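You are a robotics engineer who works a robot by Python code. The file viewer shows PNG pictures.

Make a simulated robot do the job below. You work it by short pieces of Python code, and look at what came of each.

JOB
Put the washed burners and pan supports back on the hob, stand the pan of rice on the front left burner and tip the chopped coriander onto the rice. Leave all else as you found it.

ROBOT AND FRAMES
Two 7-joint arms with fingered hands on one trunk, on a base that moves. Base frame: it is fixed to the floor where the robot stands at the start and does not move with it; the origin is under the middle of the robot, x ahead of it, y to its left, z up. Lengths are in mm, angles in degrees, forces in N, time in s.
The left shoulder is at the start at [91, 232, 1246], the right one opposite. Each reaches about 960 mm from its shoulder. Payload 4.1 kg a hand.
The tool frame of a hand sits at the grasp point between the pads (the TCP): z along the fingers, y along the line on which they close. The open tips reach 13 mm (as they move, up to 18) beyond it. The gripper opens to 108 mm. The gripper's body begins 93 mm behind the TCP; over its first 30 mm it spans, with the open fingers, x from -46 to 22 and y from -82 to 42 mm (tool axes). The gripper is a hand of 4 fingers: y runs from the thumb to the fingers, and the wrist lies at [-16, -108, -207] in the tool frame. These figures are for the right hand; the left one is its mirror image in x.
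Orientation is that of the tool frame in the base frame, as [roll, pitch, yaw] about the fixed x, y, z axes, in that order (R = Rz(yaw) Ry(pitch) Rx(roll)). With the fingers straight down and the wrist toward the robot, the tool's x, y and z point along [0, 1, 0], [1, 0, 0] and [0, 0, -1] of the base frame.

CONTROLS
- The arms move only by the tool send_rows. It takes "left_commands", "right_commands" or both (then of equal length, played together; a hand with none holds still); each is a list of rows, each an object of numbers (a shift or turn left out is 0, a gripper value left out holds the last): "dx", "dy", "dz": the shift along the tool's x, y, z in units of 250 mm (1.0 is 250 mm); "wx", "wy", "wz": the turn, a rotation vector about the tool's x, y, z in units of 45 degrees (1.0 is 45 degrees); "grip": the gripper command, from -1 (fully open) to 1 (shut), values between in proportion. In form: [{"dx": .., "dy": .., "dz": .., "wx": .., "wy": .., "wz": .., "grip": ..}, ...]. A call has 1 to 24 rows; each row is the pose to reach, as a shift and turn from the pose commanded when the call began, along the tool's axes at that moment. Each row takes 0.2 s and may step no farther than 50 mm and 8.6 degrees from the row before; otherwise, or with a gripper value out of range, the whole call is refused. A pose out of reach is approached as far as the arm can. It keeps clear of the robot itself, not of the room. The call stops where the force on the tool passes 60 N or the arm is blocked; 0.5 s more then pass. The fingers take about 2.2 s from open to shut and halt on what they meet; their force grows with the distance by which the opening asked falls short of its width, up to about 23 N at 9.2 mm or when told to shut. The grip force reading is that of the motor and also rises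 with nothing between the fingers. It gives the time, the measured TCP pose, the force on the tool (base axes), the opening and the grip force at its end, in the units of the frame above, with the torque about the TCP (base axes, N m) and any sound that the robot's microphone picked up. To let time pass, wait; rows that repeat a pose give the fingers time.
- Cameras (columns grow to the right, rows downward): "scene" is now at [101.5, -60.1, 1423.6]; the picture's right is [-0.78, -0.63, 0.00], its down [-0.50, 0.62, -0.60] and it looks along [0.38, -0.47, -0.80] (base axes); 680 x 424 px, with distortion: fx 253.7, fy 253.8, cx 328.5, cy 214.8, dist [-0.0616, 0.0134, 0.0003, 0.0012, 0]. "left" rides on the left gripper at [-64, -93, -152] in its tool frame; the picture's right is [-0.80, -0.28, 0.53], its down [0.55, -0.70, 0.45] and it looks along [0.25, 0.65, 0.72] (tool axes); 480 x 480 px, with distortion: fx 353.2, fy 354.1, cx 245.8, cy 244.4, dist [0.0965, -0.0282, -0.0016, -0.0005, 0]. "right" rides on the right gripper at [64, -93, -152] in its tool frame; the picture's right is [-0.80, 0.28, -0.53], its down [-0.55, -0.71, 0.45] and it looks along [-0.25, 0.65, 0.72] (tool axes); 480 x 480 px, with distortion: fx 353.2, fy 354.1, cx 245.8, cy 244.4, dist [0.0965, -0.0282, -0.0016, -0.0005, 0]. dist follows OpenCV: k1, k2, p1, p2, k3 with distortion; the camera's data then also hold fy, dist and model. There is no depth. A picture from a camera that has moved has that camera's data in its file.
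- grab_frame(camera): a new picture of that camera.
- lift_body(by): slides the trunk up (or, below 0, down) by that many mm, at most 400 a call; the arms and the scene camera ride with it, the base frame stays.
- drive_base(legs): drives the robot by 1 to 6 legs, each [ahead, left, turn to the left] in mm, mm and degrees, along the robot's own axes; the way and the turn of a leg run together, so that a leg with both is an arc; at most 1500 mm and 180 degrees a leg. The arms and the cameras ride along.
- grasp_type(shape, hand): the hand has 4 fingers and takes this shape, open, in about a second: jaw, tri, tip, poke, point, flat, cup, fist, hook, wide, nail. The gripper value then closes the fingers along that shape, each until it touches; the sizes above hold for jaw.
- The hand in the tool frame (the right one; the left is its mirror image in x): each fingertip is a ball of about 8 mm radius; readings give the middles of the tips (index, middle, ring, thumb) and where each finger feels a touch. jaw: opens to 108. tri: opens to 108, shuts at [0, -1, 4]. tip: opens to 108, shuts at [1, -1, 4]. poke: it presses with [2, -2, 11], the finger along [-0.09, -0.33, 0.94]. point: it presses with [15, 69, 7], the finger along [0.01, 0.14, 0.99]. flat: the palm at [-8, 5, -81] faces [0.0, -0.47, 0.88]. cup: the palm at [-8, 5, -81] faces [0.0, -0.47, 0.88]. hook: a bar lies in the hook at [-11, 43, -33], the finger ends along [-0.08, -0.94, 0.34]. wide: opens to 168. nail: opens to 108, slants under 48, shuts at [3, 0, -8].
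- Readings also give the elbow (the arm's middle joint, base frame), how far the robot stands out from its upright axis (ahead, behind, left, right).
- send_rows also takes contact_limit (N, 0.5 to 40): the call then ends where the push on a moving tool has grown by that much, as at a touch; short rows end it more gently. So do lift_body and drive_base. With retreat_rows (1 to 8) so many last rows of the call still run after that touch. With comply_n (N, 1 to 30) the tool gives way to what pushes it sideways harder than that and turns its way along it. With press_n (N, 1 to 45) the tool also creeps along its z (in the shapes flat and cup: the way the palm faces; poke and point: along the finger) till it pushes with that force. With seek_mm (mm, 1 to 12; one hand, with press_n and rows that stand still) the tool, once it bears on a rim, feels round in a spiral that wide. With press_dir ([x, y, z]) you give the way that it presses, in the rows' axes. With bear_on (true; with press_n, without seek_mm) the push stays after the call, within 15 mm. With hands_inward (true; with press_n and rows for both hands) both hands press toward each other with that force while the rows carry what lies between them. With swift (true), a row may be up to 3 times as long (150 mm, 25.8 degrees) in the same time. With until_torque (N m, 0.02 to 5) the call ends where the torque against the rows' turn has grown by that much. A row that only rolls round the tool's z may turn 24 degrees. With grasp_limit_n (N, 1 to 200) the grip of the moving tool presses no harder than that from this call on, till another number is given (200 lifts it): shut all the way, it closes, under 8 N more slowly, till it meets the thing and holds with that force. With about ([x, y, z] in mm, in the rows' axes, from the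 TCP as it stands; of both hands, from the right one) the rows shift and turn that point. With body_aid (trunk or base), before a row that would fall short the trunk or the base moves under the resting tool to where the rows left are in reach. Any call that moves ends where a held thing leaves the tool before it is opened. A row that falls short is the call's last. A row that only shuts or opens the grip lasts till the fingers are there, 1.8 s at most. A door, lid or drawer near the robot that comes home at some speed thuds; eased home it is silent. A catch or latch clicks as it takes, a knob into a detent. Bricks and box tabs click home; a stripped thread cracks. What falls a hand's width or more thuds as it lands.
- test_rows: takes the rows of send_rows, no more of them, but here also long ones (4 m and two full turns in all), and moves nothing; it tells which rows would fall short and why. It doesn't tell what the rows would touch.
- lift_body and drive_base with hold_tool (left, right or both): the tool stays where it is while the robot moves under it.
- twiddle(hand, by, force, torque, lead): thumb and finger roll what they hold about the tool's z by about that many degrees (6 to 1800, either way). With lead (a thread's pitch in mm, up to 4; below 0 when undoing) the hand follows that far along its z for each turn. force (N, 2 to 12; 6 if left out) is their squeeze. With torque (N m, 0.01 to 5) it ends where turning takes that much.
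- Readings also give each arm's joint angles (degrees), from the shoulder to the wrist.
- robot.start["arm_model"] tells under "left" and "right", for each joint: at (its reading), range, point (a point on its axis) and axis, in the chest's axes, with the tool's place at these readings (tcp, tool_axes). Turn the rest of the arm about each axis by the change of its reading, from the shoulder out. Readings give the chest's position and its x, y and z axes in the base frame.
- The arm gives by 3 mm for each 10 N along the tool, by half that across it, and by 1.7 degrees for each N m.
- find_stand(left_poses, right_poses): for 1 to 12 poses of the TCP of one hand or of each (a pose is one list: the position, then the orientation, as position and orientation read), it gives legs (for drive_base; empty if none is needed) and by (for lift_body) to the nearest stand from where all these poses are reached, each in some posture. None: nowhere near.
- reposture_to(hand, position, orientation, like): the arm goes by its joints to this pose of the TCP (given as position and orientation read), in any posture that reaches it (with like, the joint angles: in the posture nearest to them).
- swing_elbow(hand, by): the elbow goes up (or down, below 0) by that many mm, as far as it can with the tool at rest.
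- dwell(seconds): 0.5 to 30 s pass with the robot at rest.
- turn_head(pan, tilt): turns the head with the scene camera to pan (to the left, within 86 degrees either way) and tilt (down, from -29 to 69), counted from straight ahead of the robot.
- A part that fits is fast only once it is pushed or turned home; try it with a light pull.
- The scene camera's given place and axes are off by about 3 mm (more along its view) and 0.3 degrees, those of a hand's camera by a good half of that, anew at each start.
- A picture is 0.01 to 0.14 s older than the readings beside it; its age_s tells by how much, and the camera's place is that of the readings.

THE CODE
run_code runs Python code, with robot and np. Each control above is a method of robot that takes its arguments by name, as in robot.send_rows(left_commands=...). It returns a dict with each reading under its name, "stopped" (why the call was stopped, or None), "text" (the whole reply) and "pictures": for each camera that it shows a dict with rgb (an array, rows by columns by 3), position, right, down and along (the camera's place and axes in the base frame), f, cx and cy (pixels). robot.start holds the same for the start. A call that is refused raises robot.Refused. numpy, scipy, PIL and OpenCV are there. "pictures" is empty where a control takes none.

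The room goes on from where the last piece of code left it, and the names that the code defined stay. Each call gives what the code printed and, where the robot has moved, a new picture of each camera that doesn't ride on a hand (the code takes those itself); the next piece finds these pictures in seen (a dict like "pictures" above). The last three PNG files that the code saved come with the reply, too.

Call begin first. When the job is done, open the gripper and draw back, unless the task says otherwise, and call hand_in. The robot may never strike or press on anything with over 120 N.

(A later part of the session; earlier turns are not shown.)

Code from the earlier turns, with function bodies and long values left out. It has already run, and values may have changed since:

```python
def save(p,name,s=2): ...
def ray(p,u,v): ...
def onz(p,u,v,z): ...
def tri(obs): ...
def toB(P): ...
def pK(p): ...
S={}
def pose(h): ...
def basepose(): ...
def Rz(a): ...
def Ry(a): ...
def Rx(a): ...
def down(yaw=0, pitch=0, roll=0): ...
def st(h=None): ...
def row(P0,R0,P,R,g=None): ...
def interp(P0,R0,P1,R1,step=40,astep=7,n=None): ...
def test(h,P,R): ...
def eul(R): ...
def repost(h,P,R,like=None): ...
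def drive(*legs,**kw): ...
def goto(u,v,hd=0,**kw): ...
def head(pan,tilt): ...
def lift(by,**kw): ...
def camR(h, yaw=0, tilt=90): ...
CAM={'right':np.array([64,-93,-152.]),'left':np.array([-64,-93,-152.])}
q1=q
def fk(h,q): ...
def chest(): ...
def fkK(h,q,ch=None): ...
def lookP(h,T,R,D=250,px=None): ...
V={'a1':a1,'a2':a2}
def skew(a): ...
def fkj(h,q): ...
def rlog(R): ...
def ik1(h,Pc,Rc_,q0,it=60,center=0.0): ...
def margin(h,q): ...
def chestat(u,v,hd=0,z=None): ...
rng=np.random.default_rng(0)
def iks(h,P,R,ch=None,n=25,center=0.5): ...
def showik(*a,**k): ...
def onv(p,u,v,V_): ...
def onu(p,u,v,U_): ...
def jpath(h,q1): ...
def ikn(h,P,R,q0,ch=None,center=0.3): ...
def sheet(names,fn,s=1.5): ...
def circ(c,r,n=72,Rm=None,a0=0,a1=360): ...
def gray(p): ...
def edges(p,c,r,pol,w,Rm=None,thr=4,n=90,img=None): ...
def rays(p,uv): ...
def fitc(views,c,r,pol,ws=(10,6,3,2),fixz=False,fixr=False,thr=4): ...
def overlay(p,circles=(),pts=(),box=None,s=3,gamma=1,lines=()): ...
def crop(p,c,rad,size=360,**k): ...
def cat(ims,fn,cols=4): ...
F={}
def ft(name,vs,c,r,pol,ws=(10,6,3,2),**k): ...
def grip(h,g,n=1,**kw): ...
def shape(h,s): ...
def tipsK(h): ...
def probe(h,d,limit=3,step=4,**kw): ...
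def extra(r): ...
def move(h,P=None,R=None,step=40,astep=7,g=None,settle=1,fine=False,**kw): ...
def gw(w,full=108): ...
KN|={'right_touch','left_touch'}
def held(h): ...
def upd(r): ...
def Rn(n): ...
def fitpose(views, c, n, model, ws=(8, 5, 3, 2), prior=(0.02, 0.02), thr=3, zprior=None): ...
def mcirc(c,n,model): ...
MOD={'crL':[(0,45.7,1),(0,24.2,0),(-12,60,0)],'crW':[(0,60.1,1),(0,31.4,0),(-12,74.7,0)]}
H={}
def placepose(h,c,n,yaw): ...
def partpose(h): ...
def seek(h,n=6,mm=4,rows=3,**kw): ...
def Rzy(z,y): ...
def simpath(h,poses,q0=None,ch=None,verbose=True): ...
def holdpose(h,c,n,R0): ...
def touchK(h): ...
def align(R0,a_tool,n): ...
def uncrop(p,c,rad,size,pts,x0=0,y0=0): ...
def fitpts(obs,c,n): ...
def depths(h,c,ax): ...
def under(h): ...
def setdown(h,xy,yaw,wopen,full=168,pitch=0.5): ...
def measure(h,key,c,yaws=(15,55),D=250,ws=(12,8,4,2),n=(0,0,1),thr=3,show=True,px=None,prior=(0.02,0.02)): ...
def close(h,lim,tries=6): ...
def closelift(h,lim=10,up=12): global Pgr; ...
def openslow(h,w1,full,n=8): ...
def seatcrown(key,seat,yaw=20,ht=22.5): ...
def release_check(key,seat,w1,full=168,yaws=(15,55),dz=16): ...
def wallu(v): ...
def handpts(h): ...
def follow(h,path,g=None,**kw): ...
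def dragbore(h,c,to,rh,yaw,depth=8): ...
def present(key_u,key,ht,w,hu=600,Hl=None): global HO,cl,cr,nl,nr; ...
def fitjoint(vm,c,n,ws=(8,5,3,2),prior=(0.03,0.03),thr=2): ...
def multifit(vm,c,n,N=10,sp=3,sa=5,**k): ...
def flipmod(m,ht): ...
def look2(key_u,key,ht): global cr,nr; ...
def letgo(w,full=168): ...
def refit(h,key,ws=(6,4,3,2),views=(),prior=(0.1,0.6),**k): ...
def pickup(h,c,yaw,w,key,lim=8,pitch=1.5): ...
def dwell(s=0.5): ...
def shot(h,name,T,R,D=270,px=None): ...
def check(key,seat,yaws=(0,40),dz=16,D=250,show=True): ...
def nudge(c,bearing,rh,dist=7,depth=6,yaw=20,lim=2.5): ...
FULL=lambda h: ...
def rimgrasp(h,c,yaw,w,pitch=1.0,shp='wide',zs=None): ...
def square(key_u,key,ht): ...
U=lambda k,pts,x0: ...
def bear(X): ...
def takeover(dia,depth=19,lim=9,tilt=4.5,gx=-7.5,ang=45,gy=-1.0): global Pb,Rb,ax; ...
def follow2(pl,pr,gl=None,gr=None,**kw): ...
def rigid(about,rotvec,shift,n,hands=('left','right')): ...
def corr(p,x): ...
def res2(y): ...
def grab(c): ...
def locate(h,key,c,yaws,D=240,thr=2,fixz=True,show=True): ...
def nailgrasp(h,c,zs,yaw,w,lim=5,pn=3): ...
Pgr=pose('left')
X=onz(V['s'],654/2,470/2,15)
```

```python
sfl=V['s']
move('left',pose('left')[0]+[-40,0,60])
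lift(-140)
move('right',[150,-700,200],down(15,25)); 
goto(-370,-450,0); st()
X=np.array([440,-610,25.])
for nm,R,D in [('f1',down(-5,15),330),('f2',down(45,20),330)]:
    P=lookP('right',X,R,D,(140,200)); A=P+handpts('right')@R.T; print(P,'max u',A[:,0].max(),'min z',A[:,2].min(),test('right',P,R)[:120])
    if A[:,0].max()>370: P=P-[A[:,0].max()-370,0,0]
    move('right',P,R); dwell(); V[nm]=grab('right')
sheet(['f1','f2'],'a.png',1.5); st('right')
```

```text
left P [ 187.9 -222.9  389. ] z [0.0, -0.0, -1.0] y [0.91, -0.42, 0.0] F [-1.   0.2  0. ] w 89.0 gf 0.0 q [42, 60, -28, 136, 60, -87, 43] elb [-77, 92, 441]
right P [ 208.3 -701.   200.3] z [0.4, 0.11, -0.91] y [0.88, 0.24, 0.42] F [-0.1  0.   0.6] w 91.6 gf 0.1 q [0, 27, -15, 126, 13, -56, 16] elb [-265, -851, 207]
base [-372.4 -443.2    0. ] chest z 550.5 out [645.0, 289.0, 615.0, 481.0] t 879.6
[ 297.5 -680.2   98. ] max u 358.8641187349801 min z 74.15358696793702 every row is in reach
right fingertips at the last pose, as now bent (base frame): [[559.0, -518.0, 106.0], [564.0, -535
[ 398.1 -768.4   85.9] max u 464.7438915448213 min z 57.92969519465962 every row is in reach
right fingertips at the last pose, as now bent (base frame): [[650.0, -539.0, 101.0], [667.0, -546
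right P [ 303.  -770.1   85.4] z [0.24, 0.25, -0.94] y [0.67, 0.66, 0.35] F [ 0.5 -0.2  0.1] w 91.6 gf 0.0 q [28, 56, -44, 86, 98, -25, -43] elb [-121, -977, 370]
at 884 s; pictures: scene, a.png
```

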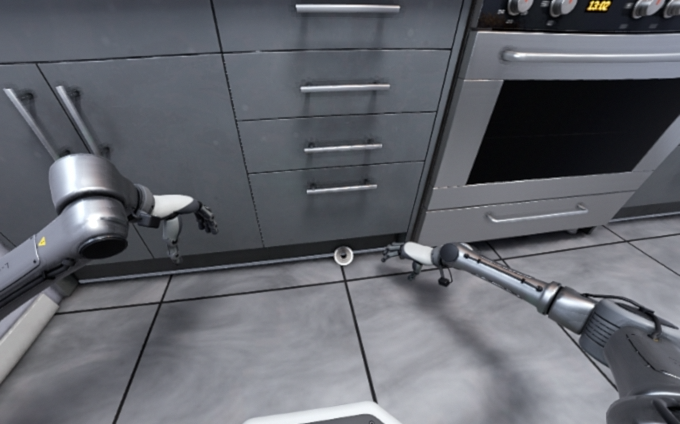

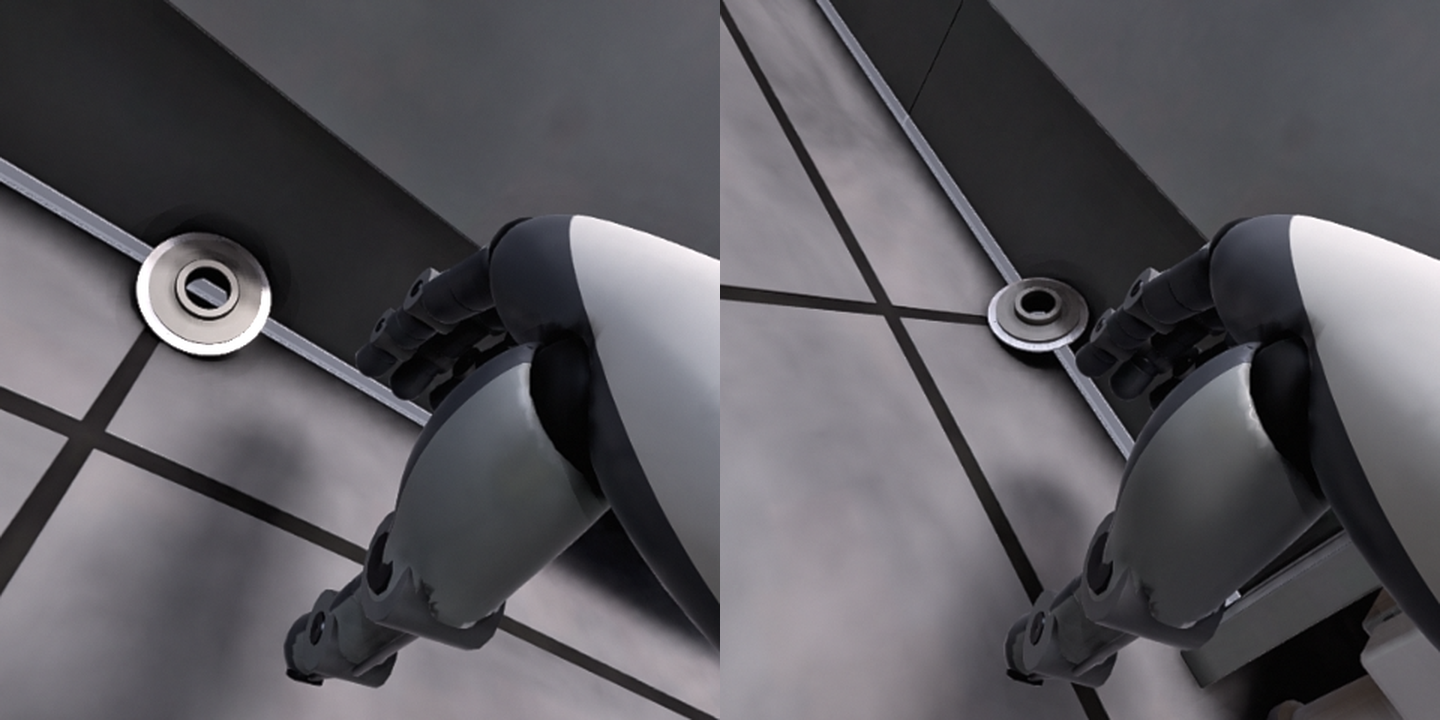

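```python
Xs,e=tri([(V['f1'],207/1.5,288/1.5),(V['f2'],(1039-720)/1.5,302/1.5)]); print(Xs,e)
cF,nF=multifit([(V['f1'],MOD['crSu']),(V['f2'],MOD['crSu'])],Xs,[-0.6,0,0.8],N=10,sp=1.5,sa=10)
print('tile corner',tri([(V['f1'],88/1.5,437/1.5),(V['f2'],(887-720)/1.5,311/1.5)]))
print('plinth foot',onz(V['f1'],5/1.5,188/1.5,0),onz(V['f1'],380/1.5,412/1.5,0),onz(V['f2'],(905-720)/1.5,135/1.5,0))
# lower edge of the drawer front: line seen in two views
def plane(p,a,b):
    o,r1=ray(p,*a); _,r2=ray(p,*b); n=np.cross(r1,r2); return n/np.linalg.norm(n),o
n1,o1=plane(V['f1'],(170/1.5,0),(478/1.5,245/1.5)); sc=grab('scene'); n2,o2=plane(sc,(265,246),(405,232))
for v in(-550,-700): print('front lower edge',np.linalg.solve(np.array([n1,n2,[0,1,0]]),[n1@o1,n2@o2,v]))
print('lowest handle',tri([(sc,342,188),(sfl,675/2,431/2),(q1,645/2,746/2)]))
cat([crop(V[k],cF,60,360,circles=mcirc(cF,nF,MOD['crSu']),gamma=0.7) for k in('f1','f2')],'a.png')
```

```text
[ 437.  -606.1   32.6] [0.4, 0.4]
   mfit [ 436.9 -606.2   33.3] [-0.631, 0.084, 0.771] 359 629
   mfit [ 436.9 -606.2   33.4] [-0.629, 0.084, 0.773] 358 624
tile corner (array([ 338.2, -597.3,   -0.7]), [0.8, 0.8])
plinth foot [ 464.8 -491.2    0. ] [ 462.8 -753.1    0. ] [ 457.3 -338.4    0. ]
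front lower edge [ 409.7 -550.   153.8]
front lower edge [ 410.7 -700.   154.1]
lowest handle (array([ 368.5, -576.1,  389.4]), [1.5, 1.7, 1.7])
at 884 s; pictures: a.png
```

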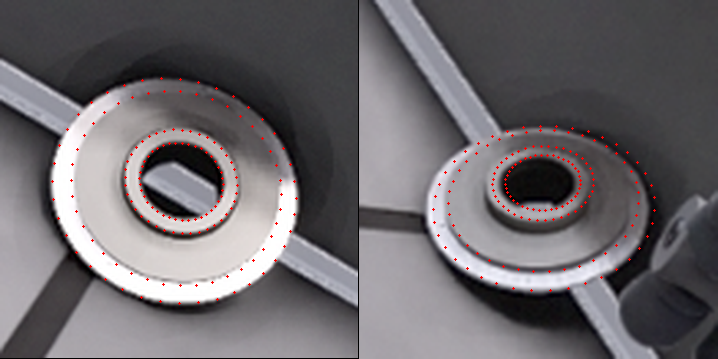

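```python
move('right',[280,-680,110],down(0,25)); shape('right','poke'); dwell(1)
Rp=down(-4,40); tip=np.array(S['right_fingertips'])[0]; print(tip)
def tipat(X,R): return np.array(X,float)-R@tip
for X_ in ([385,-603,30],[447,-607,10]):
    A=tipat(X_,Rp)+handpts('right')@Rp.T; print('min z',A[:,2].min(),'highest beyond u=400',A[A[:,0]>400][:,2].max() if (A[:,0]>400).any() else None,test('right',tipat(X_,Rp),Rp)[:100])
move('right',tipat([385,-603,45],Rp),Rp,astep=5); move('right',tipat([392,-603,18],Rp),Rp,step=8,fine=True)
probe('right',[0,0,-16],2,2); held('right'); print(tipsK('right')[0]); st('right')
V['g']=grab('right'); overlay(V['g'],s=1.2,gamma=0.7).save('a.png')
```

```text
> right hand out of reach, approached as far as the arm can : row 7 (row 7: the arm would meet the robot's body; short by 7.0 mm and 3.0 degrees)
   off by [ 1.4 -5.6  0.5] 3.1
[2.6 1.8 3.8]
min z 23.871644455048173 highest beyond u=400 None every row is in reach
right fingertips at the last pose, as now bent (base frame): [[565.0, -437.0, 
min z 3.871644455048175 highest beyond u=400 115.35547510514881 every row is in reach
right fingertips at the last pose, as now bent (base frame): [[625.0, -420.0, 
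   STOPPED: stopped in row 8 (right hand): the force on the tool changed by as much as was asked; the commanded pose now l
right w 0.2 gf 0.1 F [-0.5  0.3  1.9] tipsZ [ 6.8 44.3 49.1 40. ] touch [[3.0, -2.9, 8.0], None, None, None]
[ 392.8 -601.6    6.8]
right P [ 388.8 -603.9    8.5] z [0.64, -0.04, -0.76] y [0.76, -0.05, 0.64] F [-0.5  0.3  1.9] w 0.2 gf 0.1 q [24, 12, -33, 47, -88, -28, 124] elb [-112, -735, 219]
at 894 s; pictures: scene, a.png
```

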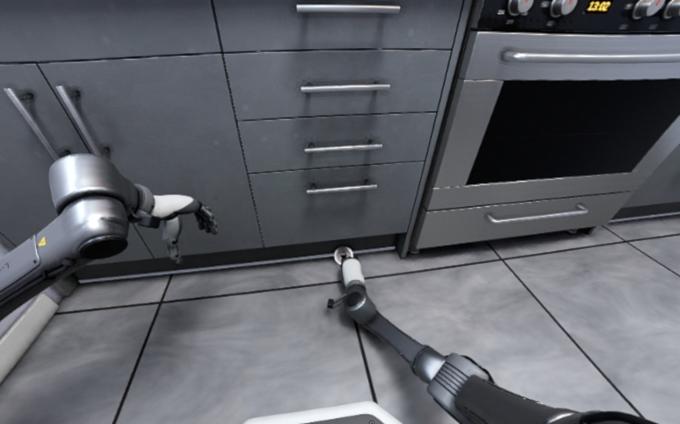

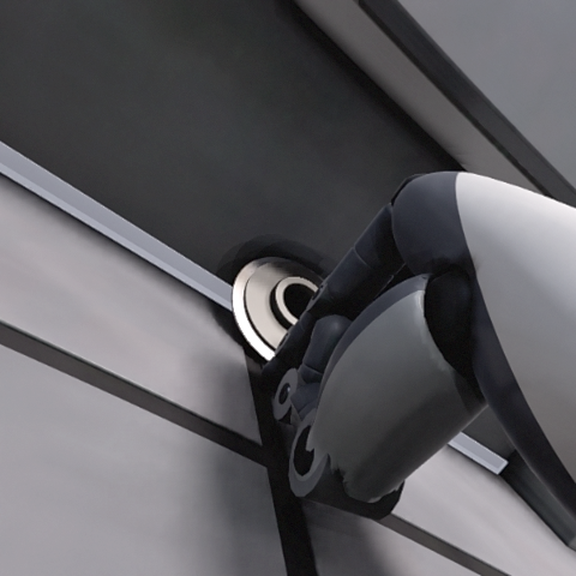

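```python
move('right',tipat([400,-603,9.5],Rp),Rp,step=4,fine=True); print(tipsK('right')[0])
ims=[]
for X_ in ([420,-604.5,9.5],[434,-606,9.5],[445,-607,9.5]):
    r=move('right',tipat(X_,Rp),Rp,step=3,contact_limit=6); held('right'); print(tipsK('right')[0])
    p=grab('right'); ims.append(crop(p,[450,-607,35],70,400,gamma=0.6))
    if r['stopped']: break
cat(ims,'a.png')
```

```text
[ 397.4 -602.9    9.1]
right w 0.2 gf 0.1 F [-1.4 -0.1  0.2] tipsZ [ 8.4 46.3 51.1 41.9] touch [[1.2, 5.6, 8.1], None, None, None]
[ 417.7 -604.8    8.4]
right w 0.2 gf 0.1 F [ 0.2  0.2 -0.1] tipsZ [ 9.5 48.4 53.3 43.9] touch None
[ 431.1 -605.7    9.5]
right w 0.2 gf 0.1 F [-2.4 -0.4  0.2] tipsZ [ 9.3 48.  52.1 42.8] touch [[5.6, 5.3, 8.5], [-9.2, 31.0, -24.8], None, None]
[ 442.9 -606.5    9.3]
at 901 s; pictures: scene, a.png
```

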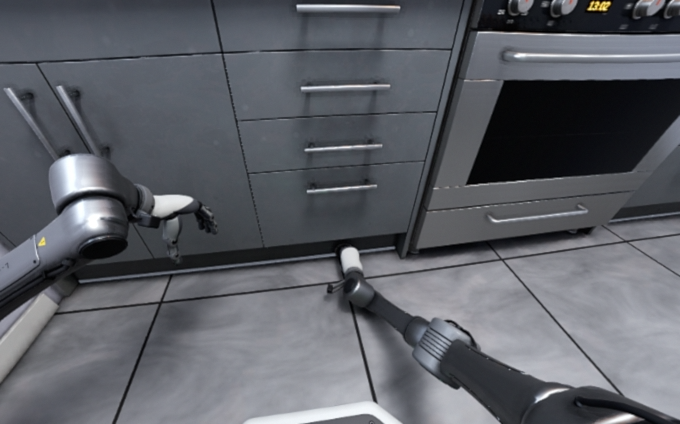

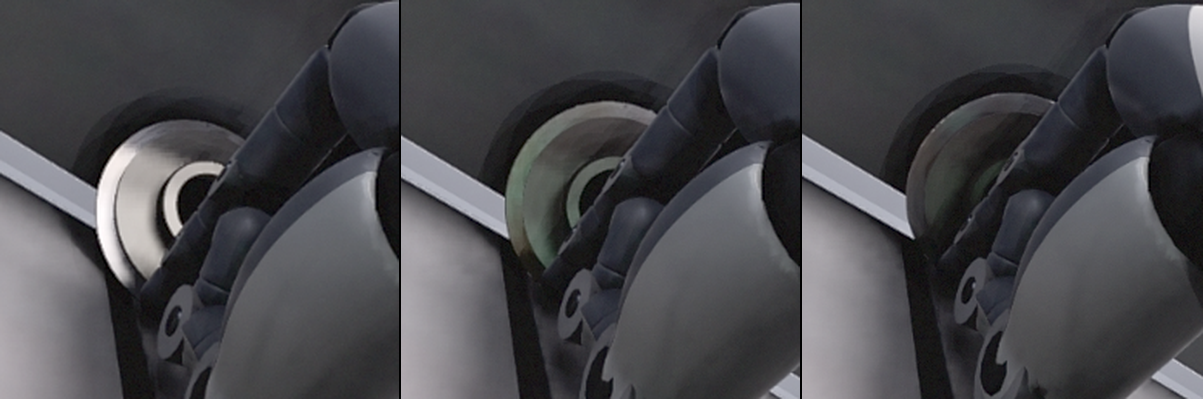

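```python
move('right',tipat([415,-606,10],Rp),Rp,step=4)
move('right',tipat([340,-670,50],Rp),Rp,step=15); dwell(1)
V['f1']=grab('right'); V['s']=grab('scene')
cF,nF=multifit([(V['f1'],MOD['crSu'])],[447,-608,38],[-1,0.02,0.1],N=10,sp=3,sa=6,thr=1)
cat([crop(V['f1'],[450,-607,35],70,450,gamma=0.5,circles=mcirc(cF,nF,MOD['crSu'])),crop(V['s'],[450,-607,35],90,450,gamma=0.6,circles=mcirc(cF,nF,MOD['crSu'])[-1:])],'a.png')
```

```text
mfit [ 447.2 -610.3   36.3] [-0.997, -0.019, 0.068] 300 354
   mfit [ 447.  -610.3   36.4] [-0.997, -0.024, 0.071] 299 353
at 906 s; pictures: scene, a.png
```

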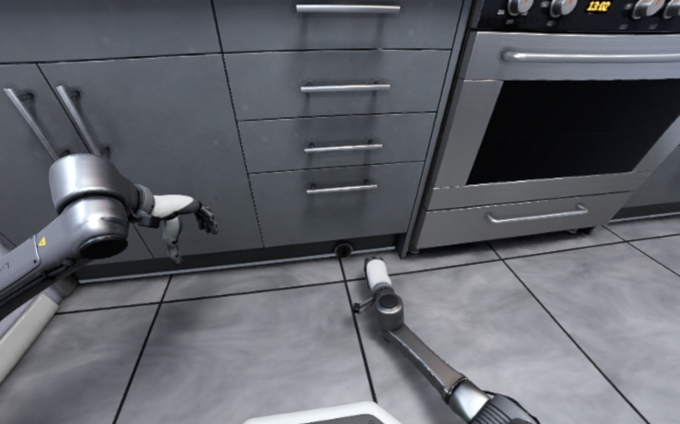

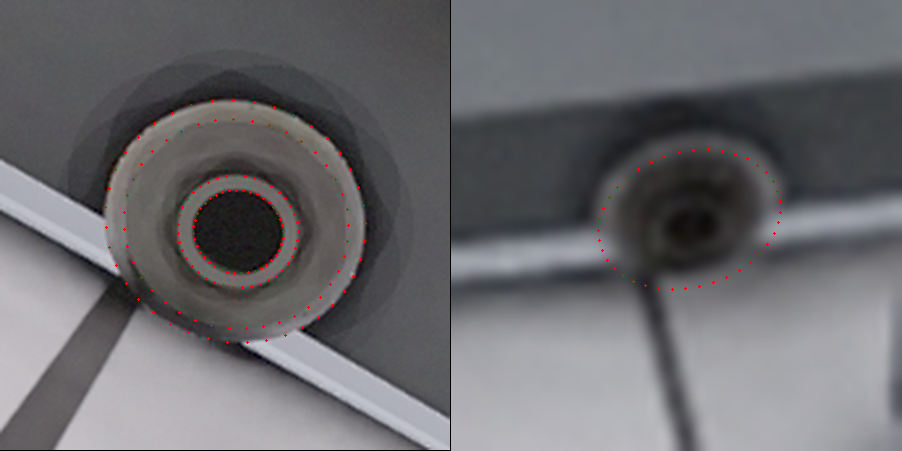

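```python
def boxpts(x,y,z,n=4): return np.array([[a,b,c] for a in np.linspace(*x,n) for b in np.linspace(*y,n) for c in np.linspace(*z,n+2)])
sph=np.array([d/np.linalg.norm(d) for d in rng.normal(size=(60,3))])
PK=np.vstack([boxpts((-51,25),(-59,44),(-140,-68)),boxpts((-38,20),(-20,42),(-68,-24)),tip+sph*8,CAM['right']+sph*28,np.array([-16,-108,-207])+sph*62])
def clear(P,R):
    A=P+PK@R.T; up=np.maximum(410-A[:,0],154-A[:,2]).min(); return up,A[:,2].min(),(471.5-A[:,0]).min()
ch=chestat(-330,-443,0); out=[]
for yaw in(-20,0,20,40):
  for pit in(55,65,75,85):
    for spin in(-90,-60,-30,30,60,90):
        R=down(yaw,pit)@Rz(spin); c1_=clear(tipat([462,-610,88],R),R); c2_=clear(tipat([425,-610,68],R),R)
        if min(c1_[0],c2_[0])>10 and c2_[1]>12 and c1_[2]>1:
            q,ok=ikn('right',tipat([462,-610,85],R),R,S['right_joint angles'],ch)
            if ok: out.append((margin('right',q),yaw,pit,spin,np.round(c1_),round(c2_[1]),np.round(q).astype(int).tolist()))
out.sort(key=lambda t:-t[0])
for o in out[:10]: print(o)
st('right')
```

```text
right P [ 335.6 -672.3   53. ] z [0.64, -0.04, -0.77] y [0.76, -0.05, 0.64] F [0.1 0.1 0.4] w 0.2 gf 0.0 q [12, 19, -27, 71, -70, -25, 100] elb [-189, -790, 198]
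at 906 s; pictures: none, as the robot has not moved
```

```python
out=[]
for yaw in(-20,0,20,40):
  for pit in(55,62,70,78,85):
    for spin in(-110,-90,-60,-30,0,30,60,90,110):
        R=down(yaw,pit)@Rz(spin); c1_=clear(tipat([461,-610,86],R),R); c2_=clear(tipat([435,-610,72],R),R)
        out.append((min(c1_[0],c2_[1]),yaw,pit,spin,np.round(c1_),round(c2_[1]),R))
out.sort(key=lambda t:-t[0])
for o in out[:14]:
    q,ok=ikn('right',tipat([461,-610,85],o[-1]),o[-1],S['right_joint angles'],ch); print(o[1:-1],ok,round(margin('right',q)),np.round(q).astype(int).tolist())
```

```text
(0, 78, 90, array([29., 48.,  3.]), 34) False 0 [33, -4, -20, 31, -85, -60, 172]
(20, 78, 90, array([25., 48.,  3.]), 34) False 0 [24, 6, -23, 46, -89, -38, 172]
(20, 78, 110, array([24., 38.,  3.]), 24) False 0 [23, -11, 8, 52, -87, -23, 172]
(0, 70, 90, array([22., 57.,  3.]), 43) False 0 [31, -6, -12, 37, -83, -57, 172]
(-20, 78, 90, array([21., 48.,  3.]), 34) False 0 [58, -17, -35, 2, -60, -74, 172]
(40, 78, 110, array([21., 38.,  3.]), 24) True 15 [22, -8, 6, 63, -16, -15, 107]
(40, 78, 90, array([19., 48.,  3.]), 34) False 0 [29, 25, -45, 49, -90, -26, 172]
(20, 70, 90, array([16., 57.,  3.]), 43) False 0 [23, -1, -10, 51, -85, -32, 172]
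(20, 70, 110, array([15., 47.,  3.]), 33) True 11 [24, -12, 6, 56, -66, -31, 158]
(0, 62, 90, array([15., 63.,  3.]), 49) True 1 [32, -7, -14, 41, -71, -59, 171]
(0, 85, -110, array([14., 46.,  3.]), 32) True 50 [56, 38, -96, 52, -106, -27, 91]
(40, 70, 110, array([14., 47.,  2.]), 33) True 18 [22, -5, 0, 66, -21, -25, 113]
(-20, 85, 110, array([19., 28.,  3.]), 14) False 0 [49, -11, -23, 3, -65, -72, 172]
(20, 85, 110, array([30., 28.,  3.]), 14) False 0 [22, 0, -10, 49, -89, -29, 172]
at 906 s; pictures: none, as the robot has not moved
```

```python
for p_ in(48,52,56,60):
    R=down(-2,p_); print(p_,np.round(clear(tipat([447,-610,66],R),R)),np.round(clear(tipat([425,-610,50],R),R)))
Rp=down(-2,55)
move('right',tipat([330,-640,70],Rp),Rp,astep=5); goto(-335,-443,0)
move('right',tipat([425,-610.3,65],Rp),Rp,step=12,fine=True); print(tipsK('right')[0]); st('right')
probe('right',[28,0,0],1.8,2); held('right'); print(tipsK('right')[0])
p=grab('right'); crop(p,[450,-607,35],70,400,gamma=0.5).save('a.png')
```

```text
48 [-1. 58. 17.] [20. 42. 39.]
52 [ 4. 48. 17.] [26. 32. 39.]
56 [10. 31. 17.] [29. 15. 39.]
60 [16. 14. 17.] [32. -2. 39.]
[ 422.3 -611.7   64.4]
right P [ 420.5 -613.5   65.2] z [0.82, -0.02, -0.57] y [0.57, -0.02, 0.82] F [ 0.2  0.  -0.4] w 0.2 gf 0.0 q [23, 18, -36, 53, -105, -36, 141] elb [-83, -771, 223]
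   STOPPED: stopped in row 14 (right hand): the force on the tool changed by as much as was asked; the commanded pose now 
right w 0.2 gf 0.2 F [-0.5 -0.2  0.2] tipsZ [64.4 90.8 92.9 87.3] touch None
[ 444.5 -609.9   64.4]
at 913 s; pictures: scene, a.png
```

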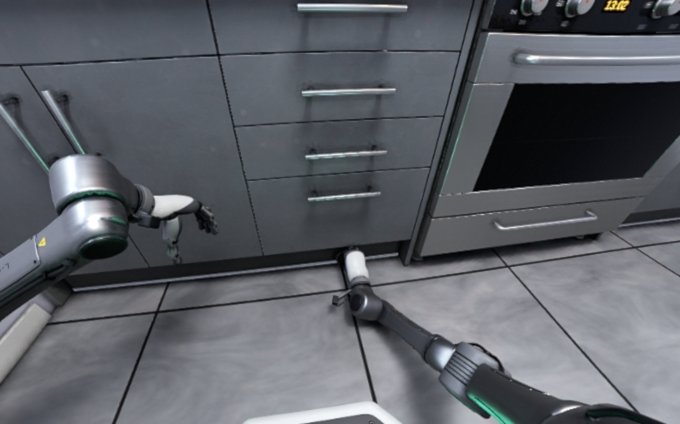

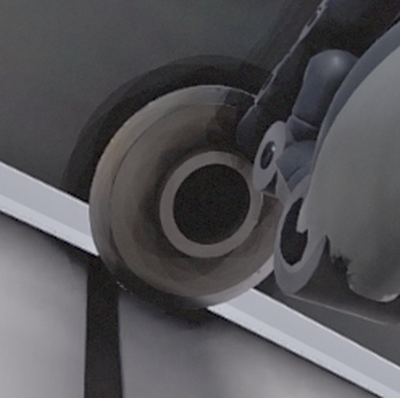

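```python
move('right',tipat([446,-610,64],Rp),Rp,step=2)
probe('right',[0,0,-8],1.5,1); held('right'); t0=tipsK('right')[0]; print(t0)
ims=[crop(grab('right'),[445,-607,35],70,330,gamma=0.5)]
P=pose('right')[0]
follow('right',[(P+np.array(d),Rp) for d in [(0,0,-1),(-1.5,0,-2),(-3,0,-2.7),(-5,0,-3.4),(-7,0,-4),(-10,0,-5),(-13,0,-6),(-16,0,-7),(-16,0,-7)]],contact_limit=8); held('right'); print(tipsK('right')[0])
ims.append(crop(grab('right'),[445,-607,35],70,330,gamma=0.5)); cat(ims,'a.png')
```

```text
STOPPED: stopped in row 8 (right hand): the force on the tool changed by as much as was asked; the commanded pose now l
right w 0.2 gf 0.1 F [-2.3  0.4  0.4] tipsZ [58.5 85.5 87.6 81.9] touch [[3.9, 2.2, 10.9], None, None, None]
[ 442.5 -611.9   58.5]
right w 0.2 gf 0.1 F [-1.9 -0.5  0.1] tipsZ [52.2 79.1 81.2 75.6] touch None
[ 427.8 -610.9   52.2]
at 918 s; pictures: scene, a.png
```

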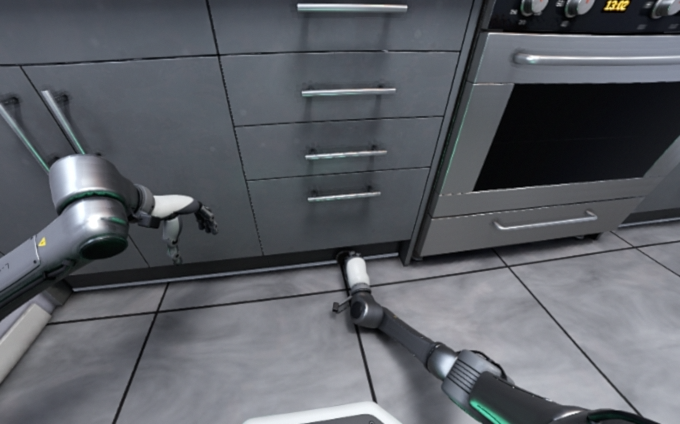

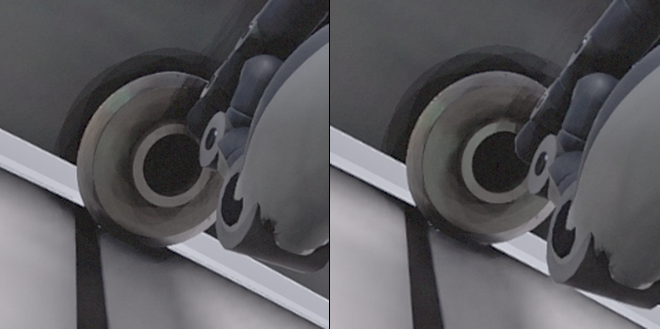

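```python
move('right',tipat([330,-620,150],Rp),Rp,step=20)
out=[]
for yaw in(-10,0,10,20):
  for pit in(75,80,85,90):
    for spin in(-140,-125,-110,-95):
        R=down(yaw,pit)@Rz(spin); c1_=clear(tipat([461,-610,86],R),R); c2_=clear(tipat([425,-610,70],R),R)
        out.append((min(c1_[0],c2_[1]),yaw,pit,spin,np.round(c1_),round(c2_[1]),R))
out.sort(key=lambda t:-t[0])
for o in out[:6]:
    R=o[-1]; q,ok=ikn('right',tipat([461,-610,85],R),R,[56,38,-96,52,-106,-27,91]); print(o[1:-1],'finger',np.round(R@[-0.09,-0.33,0.94],2).tolist(),ok,round(margin('right',q)),np.round(q).astype(int).tolist(),test('right',tipat([330,-620,150],R),R)[:60])
```

```text
(0, 90, -140, array([21., 39.,  3.]), 23) finger [0.94, -0.14, 0.31] True 57 [42, 35, -73, 59, -58, -10, -6] every row is in reach
right fingertips at the last pose, as 
(0, 90, -125, array([21., 43.,  3.]), 27) finger [0.94, -0.22, 0.26] True 52 [53, 37, -90, 54, -100, -20, 65] every row is in reach
right fingertips at the last pose, as 
(-10, 90, -125, array([18., 43.,  3.]), 27) finger [0.89, -0.38, 0.26] True 54 [39, 32, -66, 56, -74, -15, 19] every row is in reach
right fingertips at the last pose, as 
(-10, 90, -110, array([20., 33.,  3.]), 17) finger [0.88, -0.44, 0.2] True 50 [47, 34, -81, 52, -93, -27, 64] every row is in reach
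right fingertips at the last pose, as 
(0, 90, -110, array([21., 33.,  3.]), 17) finger [0.94, -0.28, 0.2] True 46 [55, 36, -96, 48, -106, -33, 88] every row is in reach
right fingertips at the last pose, as 
(10, 90, -140, array([17., 39.,  3.]), 23) finger [0.95, 0.02, 0.31] True 46 [61, 38, -101, 54, -108, -16, 67] every row is in reach
right fingertips at the last pose, as
at 920 s; pictures: scene
```

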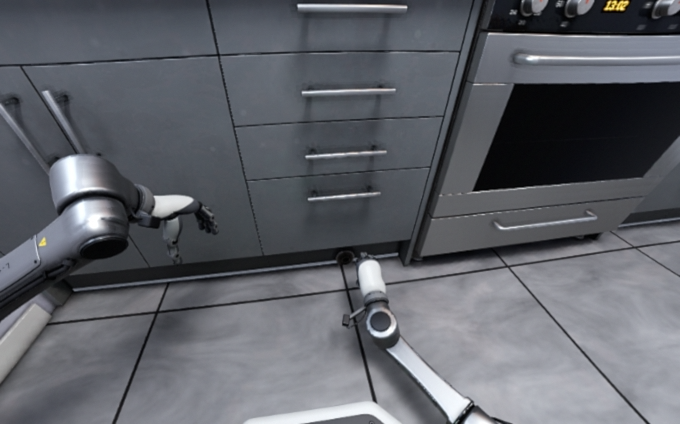

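```python
for yaw,pit,spin in[(40,78,110),(30,75,100),(35,72,95),(25,78,105),(20,70,110),(45,78,95)]:
    R=down(yaw,pit)@Rz(spin); c1_=clear(tipat([461,-610,86],R),R); c2_=clear(tipat([425,-610,70],R),R)
    P0,R0=pose('right'); path=interp(P0,R0,tipat([330,-620,150],R),R,60,15)+interp(tipat([330,-620,150],R),R,tipat([350,-610,86],R),R,80)+interp(tipat([350,-610,86],R),R,tipat([462,-610,86],R),R,60)
    low=min(clear(*p)[1] for p in path); up=min(clear(*p)[0] for p in path)
    print(yaw,pit,spin,np.round(c1_),round(c2_[1]),round(low),round(up),'finger',np.round(R@[-0.09,-0.33,0.94],2).tolist(),robot.test_rows(right_commands=[row(P0,R0,*p) for p in path])['text'][:150])
```

```text
40 78 110 [21. 38.  3.] 22 38 21 finger [0.49, 0.86, -0.17] every row is in reach
right fingertips at the last pose, as now bent (base frame): [[639.0, -418.0, 86.0], [605.0, -461.0, 87.0], [591.0, -466.0, 75.0
30 75 100 [23. 47.  3.] 31 47 22 finger [0.61, 0.74, -0.27] right hand would fall short: row 8, 9, 10 (row 8: the arm would meet the robot's body; short by 32.0 mm and 0.0 degrees; another posture of the arm re
35 72 95 [15. 53.  3.] 37 53 15 finger [0.52, 0.78, -0.35] right hand would fall short: row 9 (row 9: the arm would meet the robot's body; short by 43.0 mm and 0.0 degrees; the last pose is in reach with the t
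25 78 105 [25. 40.  3.] 24 40 25 finger [0.69, 0.7, -0.2] right hand would fall short: row 8, 9, 10 (row 8: the arm would meet the robot's body; short by 66.0 mm and 2.0 degrees; another posture of the arm re
20 70 110 [15. 47.  3.] 31 47 15 finger [0.72, 0.63, -0.29] right hand would fall short: row 8, 9, 10 (row 8: the arm would meet the robot's body; short by 20.0 mm and 0.0 degrees; another posture of the arm re
45 78 95 [20. 45. -2.] 29 45 20 finger [0.4, 0.88, -0.26] right hand would fall short: row 7, 8, 9 (row 7: the arm would meet the robot's body; short by 45.0 mm and 0.0 degrees; another posture of the arm rea
at 920 s; pictures: scene
```

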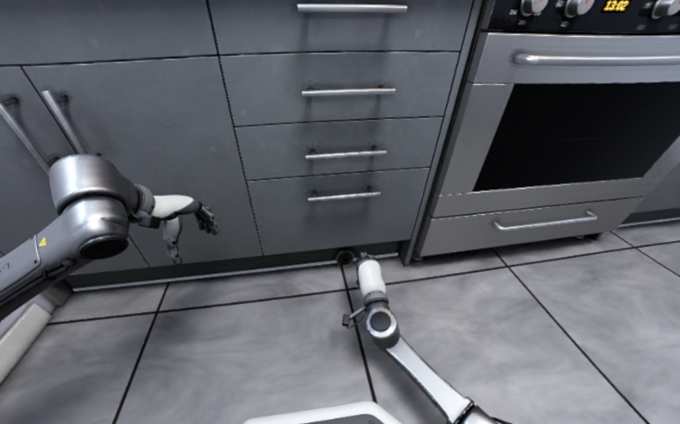

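```python
Rq=down(40,78)@Rz(110)
move('right',tipat([330,-620,150],Rq),Rq,astep=6)
move('right',tipat([360,-612,88],Rq),Rq,step=20,contact_limit=6); st('right')
r=move('right',tipat([461,-610,87],Rq),Rq,step=8,contact_limit=3,fine=True); held('right'); print(tipsK('right')[0])
ims=[overlay(grab('right'),s=0.9,gamma=0.6)]
if not r['stopped'] or tipsK('right')[0][0]>456:
    probe('right',[0,0,-14],1.8,1.5); held('right'); print(tipsK('right')[0])
    P=pose('right')[0]
    follow('right',[(P+np.array([-d,0,-1.5-d*0.12-d*d/160]),Rq) for d in np.arange(0,27,2.)],contact_limit=8); dwell(1); held('right'); print(tipsK('right')[0])
    ims.append(overlay(grab('right'),s=0.9,gamma=0.6))
ims.append(crop(grab('scene'),[430,-610,30],150,432,gamma=0.6)); cat(ims,'a.png')
```

```text
right P [ 354.5 -611.7   87. ] z [0.75, 0.63, -0.2] y [0.55, -0.77, -0.33] F [-0.6 -0.3  0.2] w 0.2 gf 0.0 q [8, 17, -30, 79, -47, -26, 172] elb [-175, -776, 190]
right w 0.2 gf 0.1 F [0.3 0.4 0.3] tipsZ [ 86.8  88.8  76.5 101.9] touch None
[ 456.7 -608.4   86.8]
   STOPPED: stopped in row 8 (right hand): the force on the tool changed by as much as was asked; the commanded pose now l
right w 0.2 gf 0.0 F [1.1 0.2 1.8] tipsZ [79.3 79.7 67.4 92.8] touch [[-3.9, 3.6, 5.4], None, None, None]
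[ 458.3 -607.4   79.3]
   > stops so far : 1
   STOPPED: stopped in row 6 (right hand): the arm was blocked (hand on something outside); the commanded pose is now the 
   > stops so far : 1
right w 0.2 gf 0.0 F [-0.3  0.5  7.2] tipsZ [78.6 80.8 68.4 93.9] touch [[-3.2, 5.5, 5.1], None, None, None]
[ 453.  -606.5   78.6]
at 937 s; pictures: scene, a.png
```

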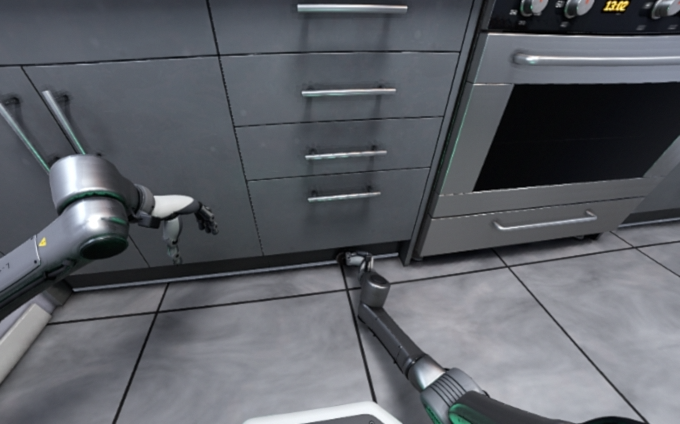

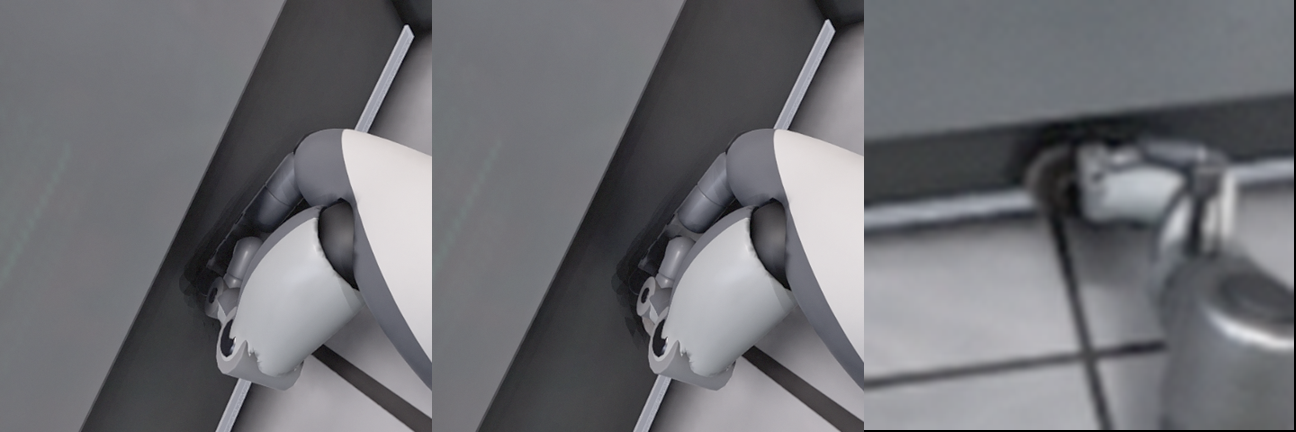

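```python
KN|={'stops so far'}
P,R=pose('right')
_=follow('right',[(P+np.array([-d,0,0.6-max(0,d-4)**2/170]),R) for d in np.arange(2,27,2.)]); dwell(1); held('right'); print(tipsK('right')[0])
move('right',pose('right')[0]+[-15,0,12],step=5); dwell(1)
cat([overlay(grab('right'),s=0.9,gamma=0.6),crop(grab('scene'),[430,-610,30],150,432,gamma=0.6)],'a.png')
```

```text
STOPPED: stopped in row 10 (right hand): the arm was blocked (hand on something outside); the commanded pose is now the
right w 0.2 gf 0.0 F [-1.3  0.3  3.4] tipsZ [76.7 79.2 66.9 92.3] touch [[-4.7, 4.8, 6.5], None, None, None]
[ 436.4 -607.1   76.7]
at 943 s; pictures: scene, a.png
```

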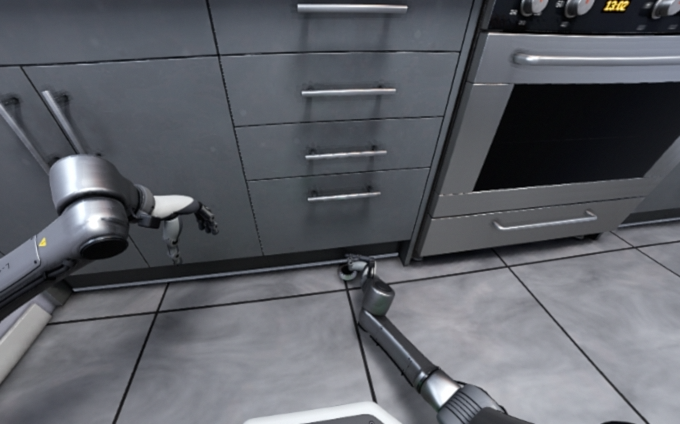

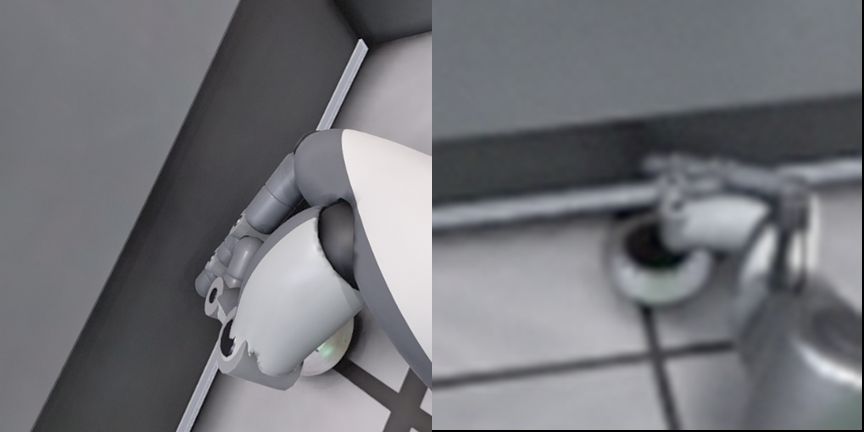

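```python
r=move('right',tipat([350,-612,100],Rq),Rq,step=15); st('right')
r=move('right',tipat([330,-620,160],Rq),Rq,step=15)
Rp=down(5,30)
r=move('right',tipat([300,-660,140],Rp),Rp,astep=6); st('right')
X=onz(grab('scene'),347,272,20); print(X)
P=lookP('right',X,Rp,310,(140,240)); print(P,clear(P,Rp))
move('right',P,Rp); dwell(); V['f1']=grab('right')
cF,nF=multifit([(V['f1'],MOD['crS'])],[X[0],X[1],23],[0,0,1],N=10,sp=5,sa=2,ws=(14,8,4,2),thr=2)
crop(V['f1'],cF,70,450,gamma=0.6,circles=mcirc(cF,nF,MOD['crS'])).save('a.png')
```

```text
right P [ 343.7 -613.9   99.2] z [0.75, 0.63, -0.21] y [0.55, -0.77, -0.34] F [ 0.3  0.3 -0.2] w 0.2 gf 0.1 q [7, 16, -29, 84, -41, -28, 164] elb [-188, -775, 186]
right P [ 298.5 -664.2  143.4] z [0.5, 0.05, -0.86] y [0.86, 0.08, 0.5] F [0.4 0.3 0.3] w 0.2 gf 0.0 q [24, 51, -62, 106, -29, -50, 94] elb [-104, -955, 324]
[ 404.3 -608.2   20. ]
[ 289.7 -681.4   73.8] (np.float64(92.69125128009813), np.float64(63.595188848023284), np.float64(154.19125128009813))
   mfit [ 409.7 -608.5   24.7] [-0.259, -0.057, 0.964] 92 170
   mfit [ 409.5 -608.5   24.8] [-0.258, -0.042, 0.965] 89 172
at 952 s; pictures: scene, a.png
```

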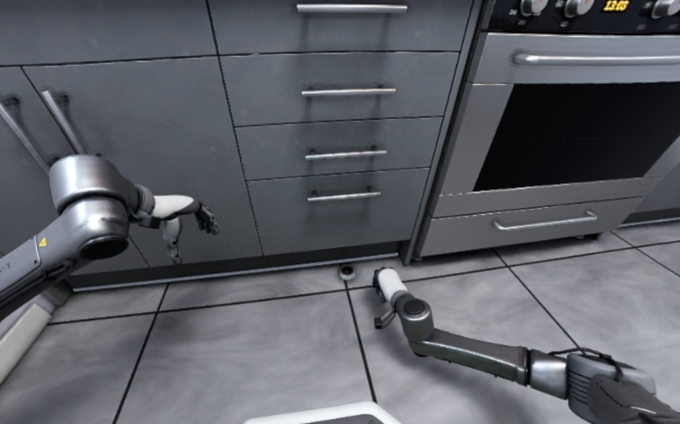

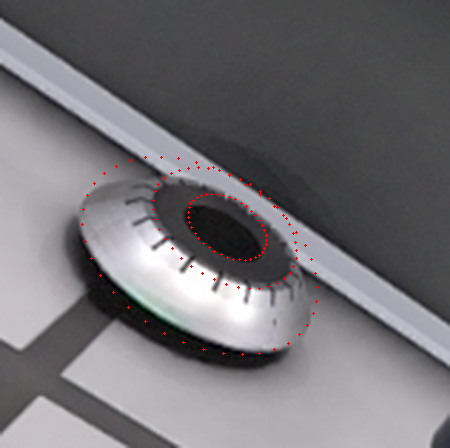

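```python
c0=onz(V['f1'],*uncrop(V['f1'],cF,70,450,[(225,233)])[0],22.5); print(c0)
cF,nF=fitpose([V['f1']],c0,[0,0,1],MOD['crS'],ws=(5,3,2),prior=(0.01,20),zprior=20,thr=2)
Rp=down(0,28); print(clear(tipat(cF+[0,0,22],Rp),Rp),clear(tipat(cF+[0,0,-5],Rp),Rp))
move('right',tipat(cF+[-40,0,28],Rp),Rp,step=20); move('right',tipat(cF+[0,0,14],Rp),Rp,step=8,fine=True,contact_limit=4); dwell(); print(tipsK('right')[0]-cF)
d=cF+[0,0,14]-tipsK('right')[0]; move('right',pose('right')[0]+d,Rp,settle=2); print(tipsK('right')[0]-cF)
r=probe('right',[0,0,-21],2.5,3); held('right'); print(tipsK('right')[0]-cF)
if tipsK('right')[0][2]<cF[2]-2:
    move('right',pose('right')[0]+[-135,0,0],step=6,contact_limit=6); held('right'); t0=tipsK('right')[0]
    move('right',pose('right')[0]+[4,0,0]); move('right',pose('right')[0]+[0,0,70],step=12)
    shape('right','jaw'); grip('right',gw(90),2)
    cF=locate('right','crS',[t0[0]+5,t0[1],22.5],[5],D=260)
```

```text
[ 409.3 -608.8   22.5]
   fit [ 409.  -608.7   22.5] n [-0.025, 0.0, 1.0] med 0.43 in 168 / 243
(np.float64(11.004169537681776), np.float64(36.67109441179653), np.float64(40.09253495258679)) (np.float64(17.76456004179863), np.float64(9.671094411796537), np.float64(40.09253495258679))
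[-2.2 -0.2 13.3]
[ 1.2  0.1 13.6]
right w 0.2 gf 0.1 F [ 0.  -0.2  0. ] tipsZ [15.2 60.2 66.7 55.1] touch None
[ 0.1  0.2 -7.3]
right w 0.2 gf 0.1 F [ 0.2 -0.6  0.3] tipsZ [16.9 61.9 68.4 56.8] touch [[2.7, -5.1, -7.3], None, None, None]
   fit [ 280.2 -606.6   22.5] n [-0.0, -0.0, 1.0] med 0.28 in 252 / 264
at 972 s; pictures: scene, a.png
```

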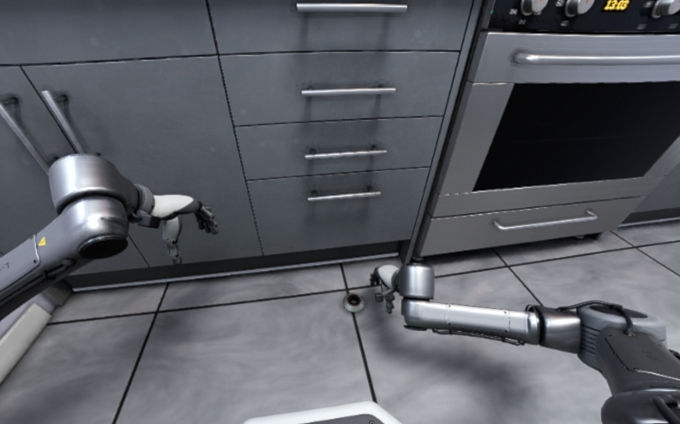

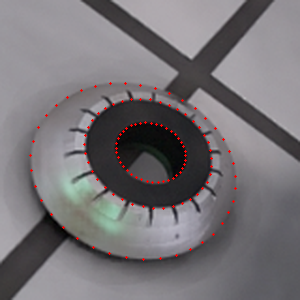

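```python
rimgrasp('right',cF,15,88,pitch=0.3,shp='jaw',zs=0)
move('right',pose('right')[0]+[0,0,1.0],settle=1); dwell(); held('right')
r=closelift('right',6)
if not r['stopped']:
    P,R=Pgr; H['right']=(R.T@(cF-P),R.T@np.array([0,0,1.]))
    for i in range(3): dwell(3); print(under('right'),S['right_grip_width'],S['right_grip_force'])
    c,n=refit('right','crS',thr=2,prior=(0.1,0.3))
    crop(V['g'],c,60,400,circles=mcirc(c,n,MOD['crS']),gamma=0.7).save('a.png')
```

```text
STOPPED: stopped in row 10 (right hand): the force on the tool changed by as much as was asked; the commanded pose now 
right w 89.9 gf 0.1 F [-0.1  0.3  1.2] tipsZ [11.5 11.3 13.3 12.2] touch [None, [-14.1, 52.9, 12.8], None, None]
radii [54.9 51.8 56.8 51.8]
right w 90.0 gf 0.1 F [-0.2  0.3  0. ] tipsZ [10.8  9.3 12.6 11.9] touch None
right w 70.1 gf 6.3 F [ 0.  -0.2  1.4] tipsZ [11.  10.1 13.2 11.1] touch [[5.3, 31.3, 4.5], [-9.5, 33.7, 4.4], [-25.8, 28.9, 3.3], [-5.4, -38.3, 4.3]]
right w 67.3 gf 6.4 F [ 0.3  0.4 -1.3] tipsZ [23.  23.  24.6 23.9] touch [[6.7, 30.6, 6.0], [-10.1, 34.2, 4.4], [-25.0, 29.0, 4.4], [-4.8, -37.9, 5.2]]
[-0.8, -0.7, -3.7, -2.4]
[-6.1, -6.8, -8.3, -3.6] 43.5 5.1
[-6.6, -9.1, -8.0, -4.1] 43.8 5.0
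[-6.7, -8.2, -7.8, -4.1] 43.4 4.4
   fit [ 283.2 -604.8   29.3] n [-0.165, 0.004, 0.986] med 0.36 in 77 / 88
at 991 s; pictures: scene, a.png
```

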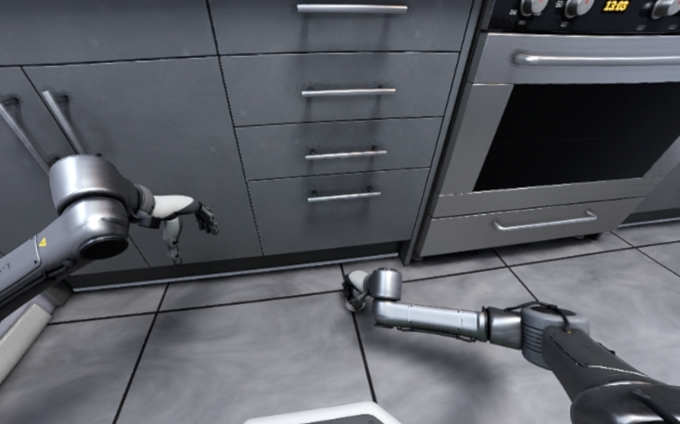

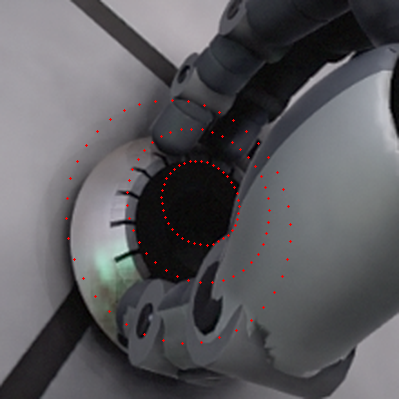

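```python
grip('right',gw(90),2); move('right',pose('right')[0]+[0,0,40])
cF=locate('right','crS',[281,-606,22.5],[5],D=260,show=False)
def cupgrasp(h,w,lim=6,pn=3):
    global Pgr
    full=FULL(h); g=gw(w,full)
    r=upd(robot.send_rows(**{h+'_commands':[dict(dx=0)]*4},press_n=pn)); held(h)
    for i in range(4):
        r=upd(robot.send_rows(**{h+'_commands':[dict(grip=g)]*4},press_n=pn,grasp_limit_n=lim)); extra(r)
        if S[h+'_grip_force']>0.7*lim: break
    held(h); Pgr=pose(h); r=move(h,Pgr[0]+[0,0,12],step=3); held(h); print(under(h)); return r
rimgrasp('right',cF,15,86,pitch=0.9,shp='jaw',zs=0)
r=cupgrasp('right',62)
for i in range(4): dwell(3); print(under('right'),S['right_grip_width'],S['right_grip_force'],np.array(S['right_fingertips'])[:,1])
crop(grab('right'),pose('right')[0],60,400,gamma=0.7).save('a.png')
```

```text
fit [ 281.7 -610.6   22.5] n [-0.0, -0.0, 1.0] med 0.22 in 258 / 263
   STOPPED: stopped in row 10 (right hand): the force on the tool changed by as much as was asked; the commanded pose now 
right w 88.3 gf 0.0 F [ 0.1 -0.   0. ] tipsZ [11.1 10.3 13.7  9.9] touch [None, [-13.6, 52.6, 13.3], None, None]
radii [54.7 52.6 54.3 50. ]
right w 81.8 gf 1.3 F [ 0.2 -0.1  2.9] tipsZ [ 9.4  8.1 11.8  8.5] touch [None, [-15.1, 49.8, 13.4], None, [-1.0, -53.8, 12.2]]
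right w 69.1 gf 6.0 F [-0.9  0.2  2.9] tipsZ [ 9.2  9.7 10.4  8.3] touch [[8.0, 34.1, 4.2], [-12.3, 40.3, 7.2], [-24.6, 33.8, 1.8], [-3.8, -38.9, 5.3]]
right w 68.8 gf 6.0 F [ 0.2 -0.4  0.3] tipsZ [21.1 21.6 22.3 21.2] touch [[6.4, 33.4, 4.0], [-8.5, 36.5, 2.9], [-24.4, 33.7, 1.7], [-4.5, -34.3, 1.0]]
[0.9, 0.1, -0.8, 1.4]
[0.7, 0.2, -1.5, 1.1] 67.5 5.5 [ 40.1  43.1  39.2 -41.5]
[3.0, -0.2, -0.8, 1.7] 68.9 6.2 [ 39.6  43.1  39.2 -41.5]
[2.0, 0.7, -1.7, 1.9] 67.7 5.9 [ 39.5  43.1  39.2 -41.5]
[1.7, 1.7, -1.3, 1.3] 67.2 6.1 [ 39.5  43.6  39.2 -41.5]
at 1018 s; pictures: scene, a.png
```

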